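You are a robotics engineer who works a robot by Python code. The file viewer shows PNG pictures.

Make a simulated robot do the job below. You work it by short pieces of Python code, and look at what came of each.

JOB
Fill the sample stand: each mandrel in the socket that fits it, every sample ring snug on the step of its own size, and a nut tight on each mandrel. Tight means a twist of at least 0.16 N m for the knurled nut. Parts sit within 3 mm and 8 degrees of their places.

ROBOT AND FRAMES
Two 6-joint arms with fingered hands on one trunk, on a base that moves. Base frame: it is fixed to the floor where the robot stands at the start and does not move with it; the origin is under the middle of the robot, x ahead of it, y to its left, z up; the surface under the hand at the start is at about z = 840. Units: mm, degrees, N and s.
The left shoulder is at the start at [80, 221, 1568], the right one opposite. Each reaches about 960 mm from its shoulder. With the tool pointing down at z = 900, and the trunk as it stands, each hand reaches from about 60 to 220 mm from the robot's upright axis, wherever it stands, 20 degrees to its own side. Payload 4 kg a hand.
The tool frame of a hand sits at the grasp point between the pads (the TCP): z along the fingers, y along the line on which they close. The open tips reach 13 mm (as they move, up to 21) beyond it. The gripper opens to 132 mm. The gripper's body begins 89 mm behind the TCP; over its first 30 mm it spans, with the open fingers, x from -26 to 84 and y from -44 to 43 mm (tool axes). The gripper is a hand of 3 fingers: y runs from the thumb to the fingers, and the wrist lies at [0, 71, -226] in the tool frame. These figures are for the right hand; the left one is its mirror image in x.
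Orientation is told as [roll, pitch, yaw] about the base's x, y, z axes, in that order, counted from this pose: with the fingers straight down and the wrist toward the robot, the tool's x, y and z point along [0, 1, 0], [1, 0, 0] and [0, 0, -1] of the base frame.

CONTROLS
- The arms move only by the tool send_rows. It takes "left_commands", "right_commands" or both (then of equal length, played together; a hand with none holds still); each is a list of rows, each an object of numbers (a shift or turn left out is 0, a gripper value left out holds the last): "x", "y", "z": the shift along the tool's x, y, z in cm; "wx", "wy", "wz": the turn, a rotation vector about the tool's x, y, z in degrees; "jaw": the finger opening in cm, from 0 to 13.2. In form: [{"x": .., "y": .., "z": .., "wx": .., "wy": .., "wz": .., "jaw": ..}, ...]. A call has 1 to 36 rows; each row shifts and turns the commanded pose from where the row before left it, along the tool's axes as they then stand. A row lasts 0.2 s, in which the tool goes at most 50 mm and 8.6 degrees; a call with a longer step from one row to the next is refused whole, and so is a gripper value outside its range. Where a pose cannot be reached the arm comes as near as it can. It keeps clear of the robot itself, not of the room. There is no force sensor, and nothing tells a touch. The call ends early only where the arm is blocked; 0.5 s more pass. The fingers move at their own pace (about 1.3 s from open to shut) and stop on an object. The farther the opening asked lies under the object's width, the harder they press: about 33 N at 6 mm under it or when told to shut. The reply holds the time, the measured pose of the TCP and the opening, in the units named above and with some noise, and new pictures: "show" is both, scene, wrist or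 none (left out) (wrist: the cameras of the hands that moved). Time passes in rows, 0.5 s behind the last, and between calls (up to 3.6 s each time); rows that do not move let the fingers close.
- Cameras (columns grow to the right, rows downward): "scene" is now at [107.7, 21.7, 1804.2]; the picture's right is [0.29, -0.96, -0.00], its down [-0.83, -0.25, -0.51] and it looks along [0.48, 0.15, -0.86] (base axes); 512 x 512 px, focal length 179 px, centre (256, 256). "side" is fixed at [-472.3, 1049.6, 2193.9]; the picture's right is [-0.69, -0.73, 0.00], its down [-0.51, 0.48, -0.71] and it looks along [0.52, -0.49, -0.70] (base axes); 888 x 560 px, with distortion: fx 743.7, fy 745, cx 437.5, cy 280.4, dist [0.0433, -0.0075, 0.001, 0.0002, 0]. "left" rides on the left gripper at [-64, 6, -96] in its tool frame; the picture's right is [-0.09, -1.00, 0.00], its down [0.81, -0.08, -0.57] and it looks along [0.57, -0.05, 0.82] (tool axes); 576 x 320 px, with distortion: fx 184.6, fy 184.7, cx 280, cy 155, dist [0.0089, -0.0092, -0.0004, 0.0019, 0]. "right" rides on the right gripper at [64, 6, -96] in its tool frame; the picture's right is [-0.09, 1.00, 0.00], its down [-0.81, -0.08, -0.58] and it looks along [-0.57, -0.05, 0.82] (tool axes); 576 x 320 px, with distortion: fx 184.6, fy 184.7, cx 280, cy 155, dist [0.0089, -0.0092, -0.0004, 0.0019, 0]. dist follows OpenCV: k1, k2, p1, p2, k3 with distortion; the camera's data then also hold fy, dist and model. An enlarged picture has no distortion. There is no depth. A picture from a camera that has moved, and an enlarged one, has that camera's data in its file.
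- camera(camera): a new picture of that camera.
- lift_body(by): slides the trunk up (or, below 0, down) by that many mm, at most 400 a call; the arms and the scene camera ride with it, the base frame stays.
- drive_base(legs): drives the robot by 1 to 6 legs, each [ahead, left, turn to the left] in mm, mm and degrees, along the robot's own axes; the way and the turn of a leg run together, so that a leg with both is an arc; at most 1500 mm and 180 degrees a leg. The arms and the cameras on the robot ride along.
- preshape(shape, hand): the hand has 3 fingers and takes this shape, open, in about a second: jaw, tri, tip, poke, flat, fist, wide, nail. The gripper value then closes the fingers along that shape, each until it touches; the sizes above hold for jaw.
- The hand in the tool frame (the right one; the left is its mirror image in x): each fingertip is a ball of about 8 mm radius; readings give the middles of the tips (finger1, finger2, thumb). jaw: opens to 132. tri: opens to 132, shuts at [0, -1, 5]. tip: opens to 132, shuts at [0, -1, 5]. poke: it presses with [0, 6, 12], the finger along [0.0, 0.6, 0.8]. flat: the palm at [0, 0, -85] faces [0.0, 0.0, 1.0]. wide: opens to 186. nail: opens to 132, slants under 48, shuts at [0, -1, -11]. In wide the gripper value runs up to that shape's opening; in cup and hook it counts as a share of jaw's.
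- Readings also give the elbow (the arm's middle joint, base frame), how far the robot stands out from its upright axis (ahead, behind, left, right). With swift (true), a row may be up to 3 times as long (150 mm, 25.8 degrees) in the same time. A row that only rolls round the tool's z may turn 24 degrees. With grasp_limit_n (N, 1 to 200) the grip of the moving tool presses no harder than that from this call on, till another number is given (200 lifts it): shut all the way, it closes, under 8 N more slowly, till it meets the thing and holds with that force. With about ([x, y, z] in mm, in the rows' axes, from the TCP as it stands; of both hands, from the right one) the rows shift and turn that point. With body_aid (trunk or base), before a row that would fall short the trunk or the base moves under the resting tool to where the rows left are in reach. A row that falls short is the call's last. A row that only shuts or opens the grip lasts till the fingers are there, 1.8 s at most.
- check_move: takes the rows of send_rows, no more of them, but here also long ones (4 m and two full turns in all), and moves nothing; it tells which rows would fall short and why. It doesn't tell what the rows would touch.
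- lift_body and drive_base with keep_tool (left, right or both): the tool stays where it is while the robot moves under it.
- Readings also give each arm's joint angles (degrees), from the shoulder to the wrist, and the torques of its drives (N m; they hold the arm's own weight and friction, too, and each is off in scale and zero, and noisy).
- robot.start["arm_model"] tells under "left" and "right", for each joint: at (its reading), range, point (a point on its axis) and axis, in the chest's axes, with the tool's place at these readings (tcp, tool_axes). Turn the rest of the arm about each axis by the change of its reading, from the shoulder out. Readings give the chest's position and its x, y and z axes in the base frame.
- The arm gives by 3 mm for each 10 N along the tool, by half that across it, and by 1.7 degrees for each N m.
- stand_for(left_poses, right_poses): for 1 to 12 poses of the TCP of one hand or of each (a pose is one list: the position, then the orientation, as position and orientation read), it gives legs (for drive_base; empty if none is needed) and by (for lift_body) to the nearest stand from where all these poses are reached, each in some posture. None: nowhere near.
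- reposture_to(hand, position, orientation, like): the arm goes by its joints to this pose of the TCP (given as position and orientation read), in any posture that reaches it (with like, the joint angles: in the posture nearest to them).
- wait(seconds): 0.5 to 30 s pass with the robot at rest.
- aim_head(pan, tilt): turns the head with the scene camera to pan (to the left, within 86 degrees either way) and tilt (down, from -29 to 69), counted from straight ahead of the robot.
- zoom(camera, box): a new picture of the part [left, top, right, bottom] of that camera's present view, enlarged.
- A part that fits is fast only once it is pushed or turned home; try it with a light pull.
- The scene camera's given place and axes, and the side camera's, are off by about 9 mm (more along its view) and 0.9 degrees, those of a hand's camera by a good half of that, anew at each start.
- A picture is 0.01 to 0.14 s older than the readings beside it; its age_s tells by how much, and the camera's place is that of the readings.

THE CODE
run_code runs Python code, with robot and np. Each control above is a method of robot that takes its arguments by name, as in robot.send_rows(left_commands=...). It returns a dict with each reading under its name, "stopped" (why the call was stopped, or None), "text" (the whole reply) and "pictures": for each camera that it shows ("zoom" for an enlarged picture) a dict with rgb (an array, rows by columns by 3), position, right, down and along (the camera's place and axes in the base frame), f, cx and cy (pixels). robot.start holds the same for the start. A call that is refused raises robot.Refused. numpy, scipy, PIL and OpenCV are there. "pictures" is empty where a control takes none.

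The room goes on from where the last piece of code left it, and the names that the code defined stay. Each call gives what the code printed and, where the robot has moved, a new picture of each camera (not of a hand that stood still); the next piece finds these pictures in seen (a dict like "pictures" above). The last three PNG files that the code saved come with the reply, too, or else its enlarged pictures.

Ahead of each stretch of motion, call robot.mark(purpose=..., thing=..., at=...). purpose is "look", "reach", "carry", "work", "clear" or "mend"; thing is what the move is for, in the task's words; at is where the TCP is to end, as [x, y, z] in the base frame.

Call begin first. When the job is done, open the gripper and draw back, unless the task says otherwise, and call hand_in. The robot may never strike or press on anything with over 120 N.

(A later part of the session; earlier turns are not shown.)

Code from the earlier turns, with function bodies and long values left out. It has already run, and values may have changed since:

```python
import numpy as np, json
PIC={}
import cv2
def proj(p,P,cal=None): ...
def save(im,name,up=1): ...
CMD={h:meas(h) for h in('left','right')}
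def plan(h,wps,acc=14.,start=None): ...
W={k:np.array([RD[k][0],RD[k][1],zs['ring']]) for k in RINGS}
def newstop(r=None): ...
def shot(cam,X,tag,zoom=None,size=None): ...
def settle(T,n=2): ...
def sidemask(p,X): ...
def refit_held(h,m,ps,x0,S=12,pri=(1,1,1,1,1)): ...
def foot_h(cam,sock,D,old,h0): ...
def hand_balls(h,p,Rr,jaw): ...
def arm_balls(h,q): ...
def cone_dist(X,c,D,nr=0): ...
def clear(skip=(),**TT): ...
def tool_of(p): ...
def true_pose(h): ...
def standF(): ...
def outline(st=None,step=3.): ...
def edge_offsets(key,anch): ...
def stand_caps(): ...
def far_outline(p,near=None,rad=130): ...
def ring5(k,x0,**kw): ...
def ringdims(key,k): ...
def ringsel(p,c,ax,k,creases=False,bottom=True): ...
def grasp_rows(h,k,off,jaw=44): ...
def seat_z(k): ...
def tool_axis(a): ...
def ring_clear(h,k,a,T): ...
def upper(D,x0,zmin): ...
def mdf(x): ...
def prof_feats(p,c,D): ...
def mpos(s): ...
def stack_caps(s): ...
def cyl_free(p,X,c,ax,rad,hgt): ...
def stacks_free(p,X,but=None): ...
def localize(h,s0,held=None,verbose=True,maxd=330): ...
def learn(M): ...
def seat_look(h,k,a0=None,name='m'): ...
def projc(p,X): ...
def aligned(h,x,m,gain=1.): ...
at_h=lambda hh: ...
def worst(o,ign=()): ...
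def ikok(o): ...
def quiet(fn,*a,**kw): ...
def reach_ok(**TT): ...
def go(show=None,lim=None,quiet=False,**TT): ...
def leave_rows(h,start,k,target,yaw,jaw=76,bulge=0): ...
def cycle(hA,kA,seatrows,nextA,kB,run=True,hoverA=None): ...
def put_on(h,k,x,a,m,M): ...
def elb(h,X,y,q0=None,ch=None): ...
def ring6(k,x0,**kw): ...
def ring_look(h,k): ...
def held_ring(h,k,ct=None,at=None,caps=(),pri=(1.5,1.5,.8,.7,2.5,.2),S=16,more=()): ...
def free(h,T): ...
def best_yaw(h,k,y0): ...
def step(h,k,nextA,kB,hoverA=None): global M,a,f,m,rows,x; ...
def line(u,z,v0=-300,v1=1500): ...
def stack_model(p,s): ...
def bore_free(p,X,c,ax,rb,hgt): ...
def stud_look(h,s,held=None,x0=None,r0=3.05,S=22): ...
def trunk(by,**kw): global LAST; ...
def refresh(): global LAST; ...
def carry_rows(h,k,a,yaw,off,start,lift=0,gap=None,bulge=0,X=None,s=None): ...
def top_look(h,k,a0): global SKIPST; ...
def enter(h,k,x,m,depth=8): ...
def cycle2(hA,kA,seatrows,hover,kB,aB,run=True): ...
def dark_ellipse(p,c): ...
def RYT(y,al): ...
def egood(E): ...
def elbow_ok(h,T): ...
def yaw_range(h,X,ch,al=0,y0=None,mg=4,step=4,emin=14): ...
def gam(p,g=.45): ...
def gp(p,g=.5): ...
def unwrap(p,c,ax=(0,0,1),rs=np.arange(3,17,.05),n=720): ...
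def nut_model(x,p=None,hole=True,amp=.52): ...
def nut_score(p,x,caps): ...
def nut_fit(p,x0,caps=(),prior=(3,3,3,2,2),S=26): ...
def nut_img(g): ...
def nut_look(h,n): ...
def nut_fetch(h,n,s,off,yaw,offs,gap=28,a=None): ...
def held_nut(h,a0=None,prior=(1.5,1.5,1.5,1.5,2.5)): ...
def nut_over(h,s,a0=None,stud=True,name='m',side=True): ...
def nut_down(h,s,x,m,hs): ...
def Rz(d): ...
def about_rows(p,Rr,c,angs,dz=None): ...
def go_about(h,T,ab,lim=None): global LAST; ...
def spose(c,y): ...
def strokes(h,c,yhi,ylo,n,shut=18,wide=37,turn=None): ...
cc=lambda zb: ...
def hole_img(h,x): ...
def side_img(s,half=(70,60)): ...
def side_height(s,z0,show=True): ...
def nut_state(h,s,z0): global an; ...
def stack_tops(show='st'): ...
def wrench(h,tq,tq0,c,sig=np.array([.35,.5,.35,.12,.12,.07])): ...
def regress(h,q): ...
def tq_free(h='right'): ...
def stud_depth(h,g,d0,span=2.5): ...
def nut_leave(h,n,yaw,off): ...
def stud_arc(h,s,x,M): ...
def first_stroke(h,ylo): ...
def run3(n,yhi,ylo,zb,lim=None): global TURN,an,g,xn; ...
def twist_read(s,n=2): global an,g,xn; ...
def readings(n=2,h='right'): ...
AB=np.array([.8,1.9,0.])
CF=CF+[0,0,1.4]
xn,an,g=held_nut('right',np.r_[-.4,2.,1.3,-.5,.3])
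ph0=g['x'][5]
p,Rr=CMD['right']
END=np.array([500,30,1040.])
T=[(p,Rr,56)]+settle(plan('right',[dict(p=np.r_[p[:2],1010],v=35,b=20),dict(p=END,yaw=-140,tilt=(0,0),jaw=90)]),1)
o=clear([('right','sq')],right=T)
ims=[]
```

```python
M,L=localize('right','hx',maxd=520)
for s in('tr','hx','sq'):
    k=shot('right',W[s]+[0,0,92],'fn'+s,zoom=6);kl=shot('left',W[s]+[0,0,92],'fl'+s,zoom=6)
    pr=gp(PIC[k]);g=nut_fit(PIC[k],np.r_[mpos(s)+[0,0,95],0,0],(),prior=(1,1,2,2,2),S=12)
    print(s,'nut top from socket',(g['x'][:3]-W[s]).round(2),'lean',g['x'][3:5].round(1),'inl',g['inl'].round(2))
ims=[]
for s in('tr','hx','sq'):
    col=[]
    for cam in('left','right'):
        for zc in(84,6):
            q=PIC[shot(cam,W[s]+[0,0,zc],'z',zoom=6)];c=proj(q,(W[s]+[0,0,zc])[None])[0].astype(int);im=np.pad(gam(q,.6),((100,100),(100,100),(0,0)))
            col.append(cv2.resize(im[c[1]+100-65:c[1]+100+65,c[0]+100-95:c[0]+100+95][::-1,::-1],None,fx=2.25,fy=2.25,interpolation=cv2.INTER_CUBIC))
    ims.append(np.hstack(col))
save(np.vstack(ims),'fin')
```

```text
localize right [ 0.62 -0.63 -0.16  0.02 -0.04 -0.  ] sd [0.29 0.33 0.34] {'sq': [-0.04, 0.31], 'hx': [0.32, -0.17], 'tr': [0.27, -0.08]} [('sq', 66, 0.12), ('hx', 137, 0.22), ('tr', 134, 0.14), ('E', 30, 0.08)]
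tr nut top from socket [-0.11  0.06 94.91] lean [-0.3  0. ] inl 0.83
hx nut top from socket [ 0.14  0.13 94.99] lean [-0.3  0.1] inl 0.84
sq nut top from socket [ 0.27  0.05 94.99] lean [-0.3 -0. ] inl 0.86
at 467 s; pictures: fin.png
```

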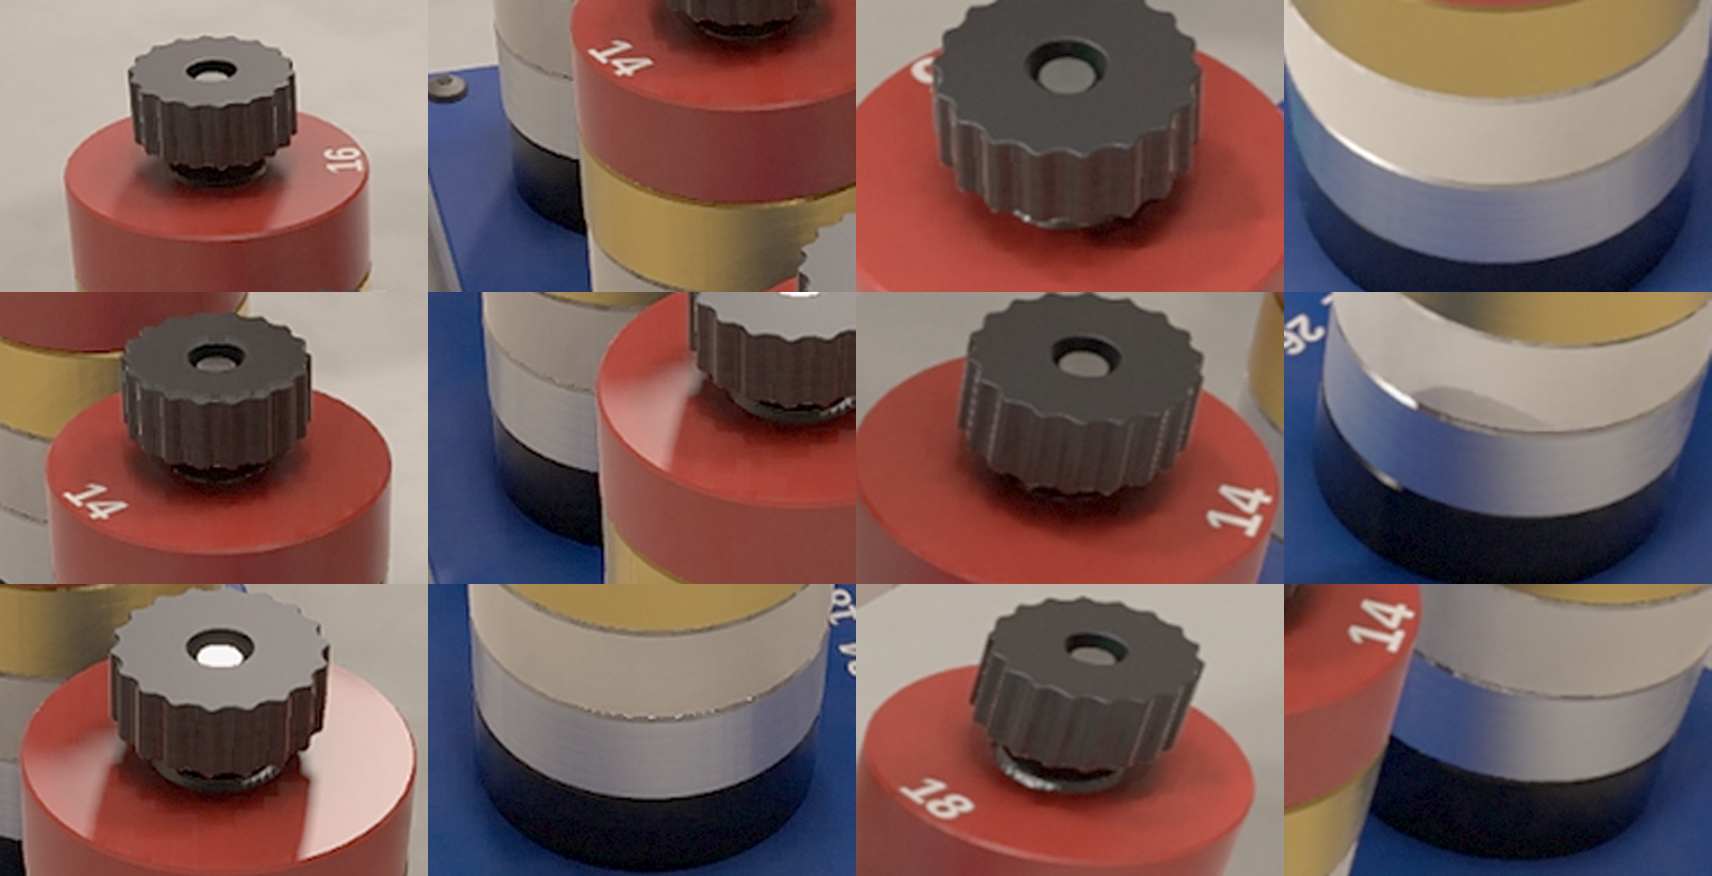

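Request:
hand_in()

```text
Handed in.
```

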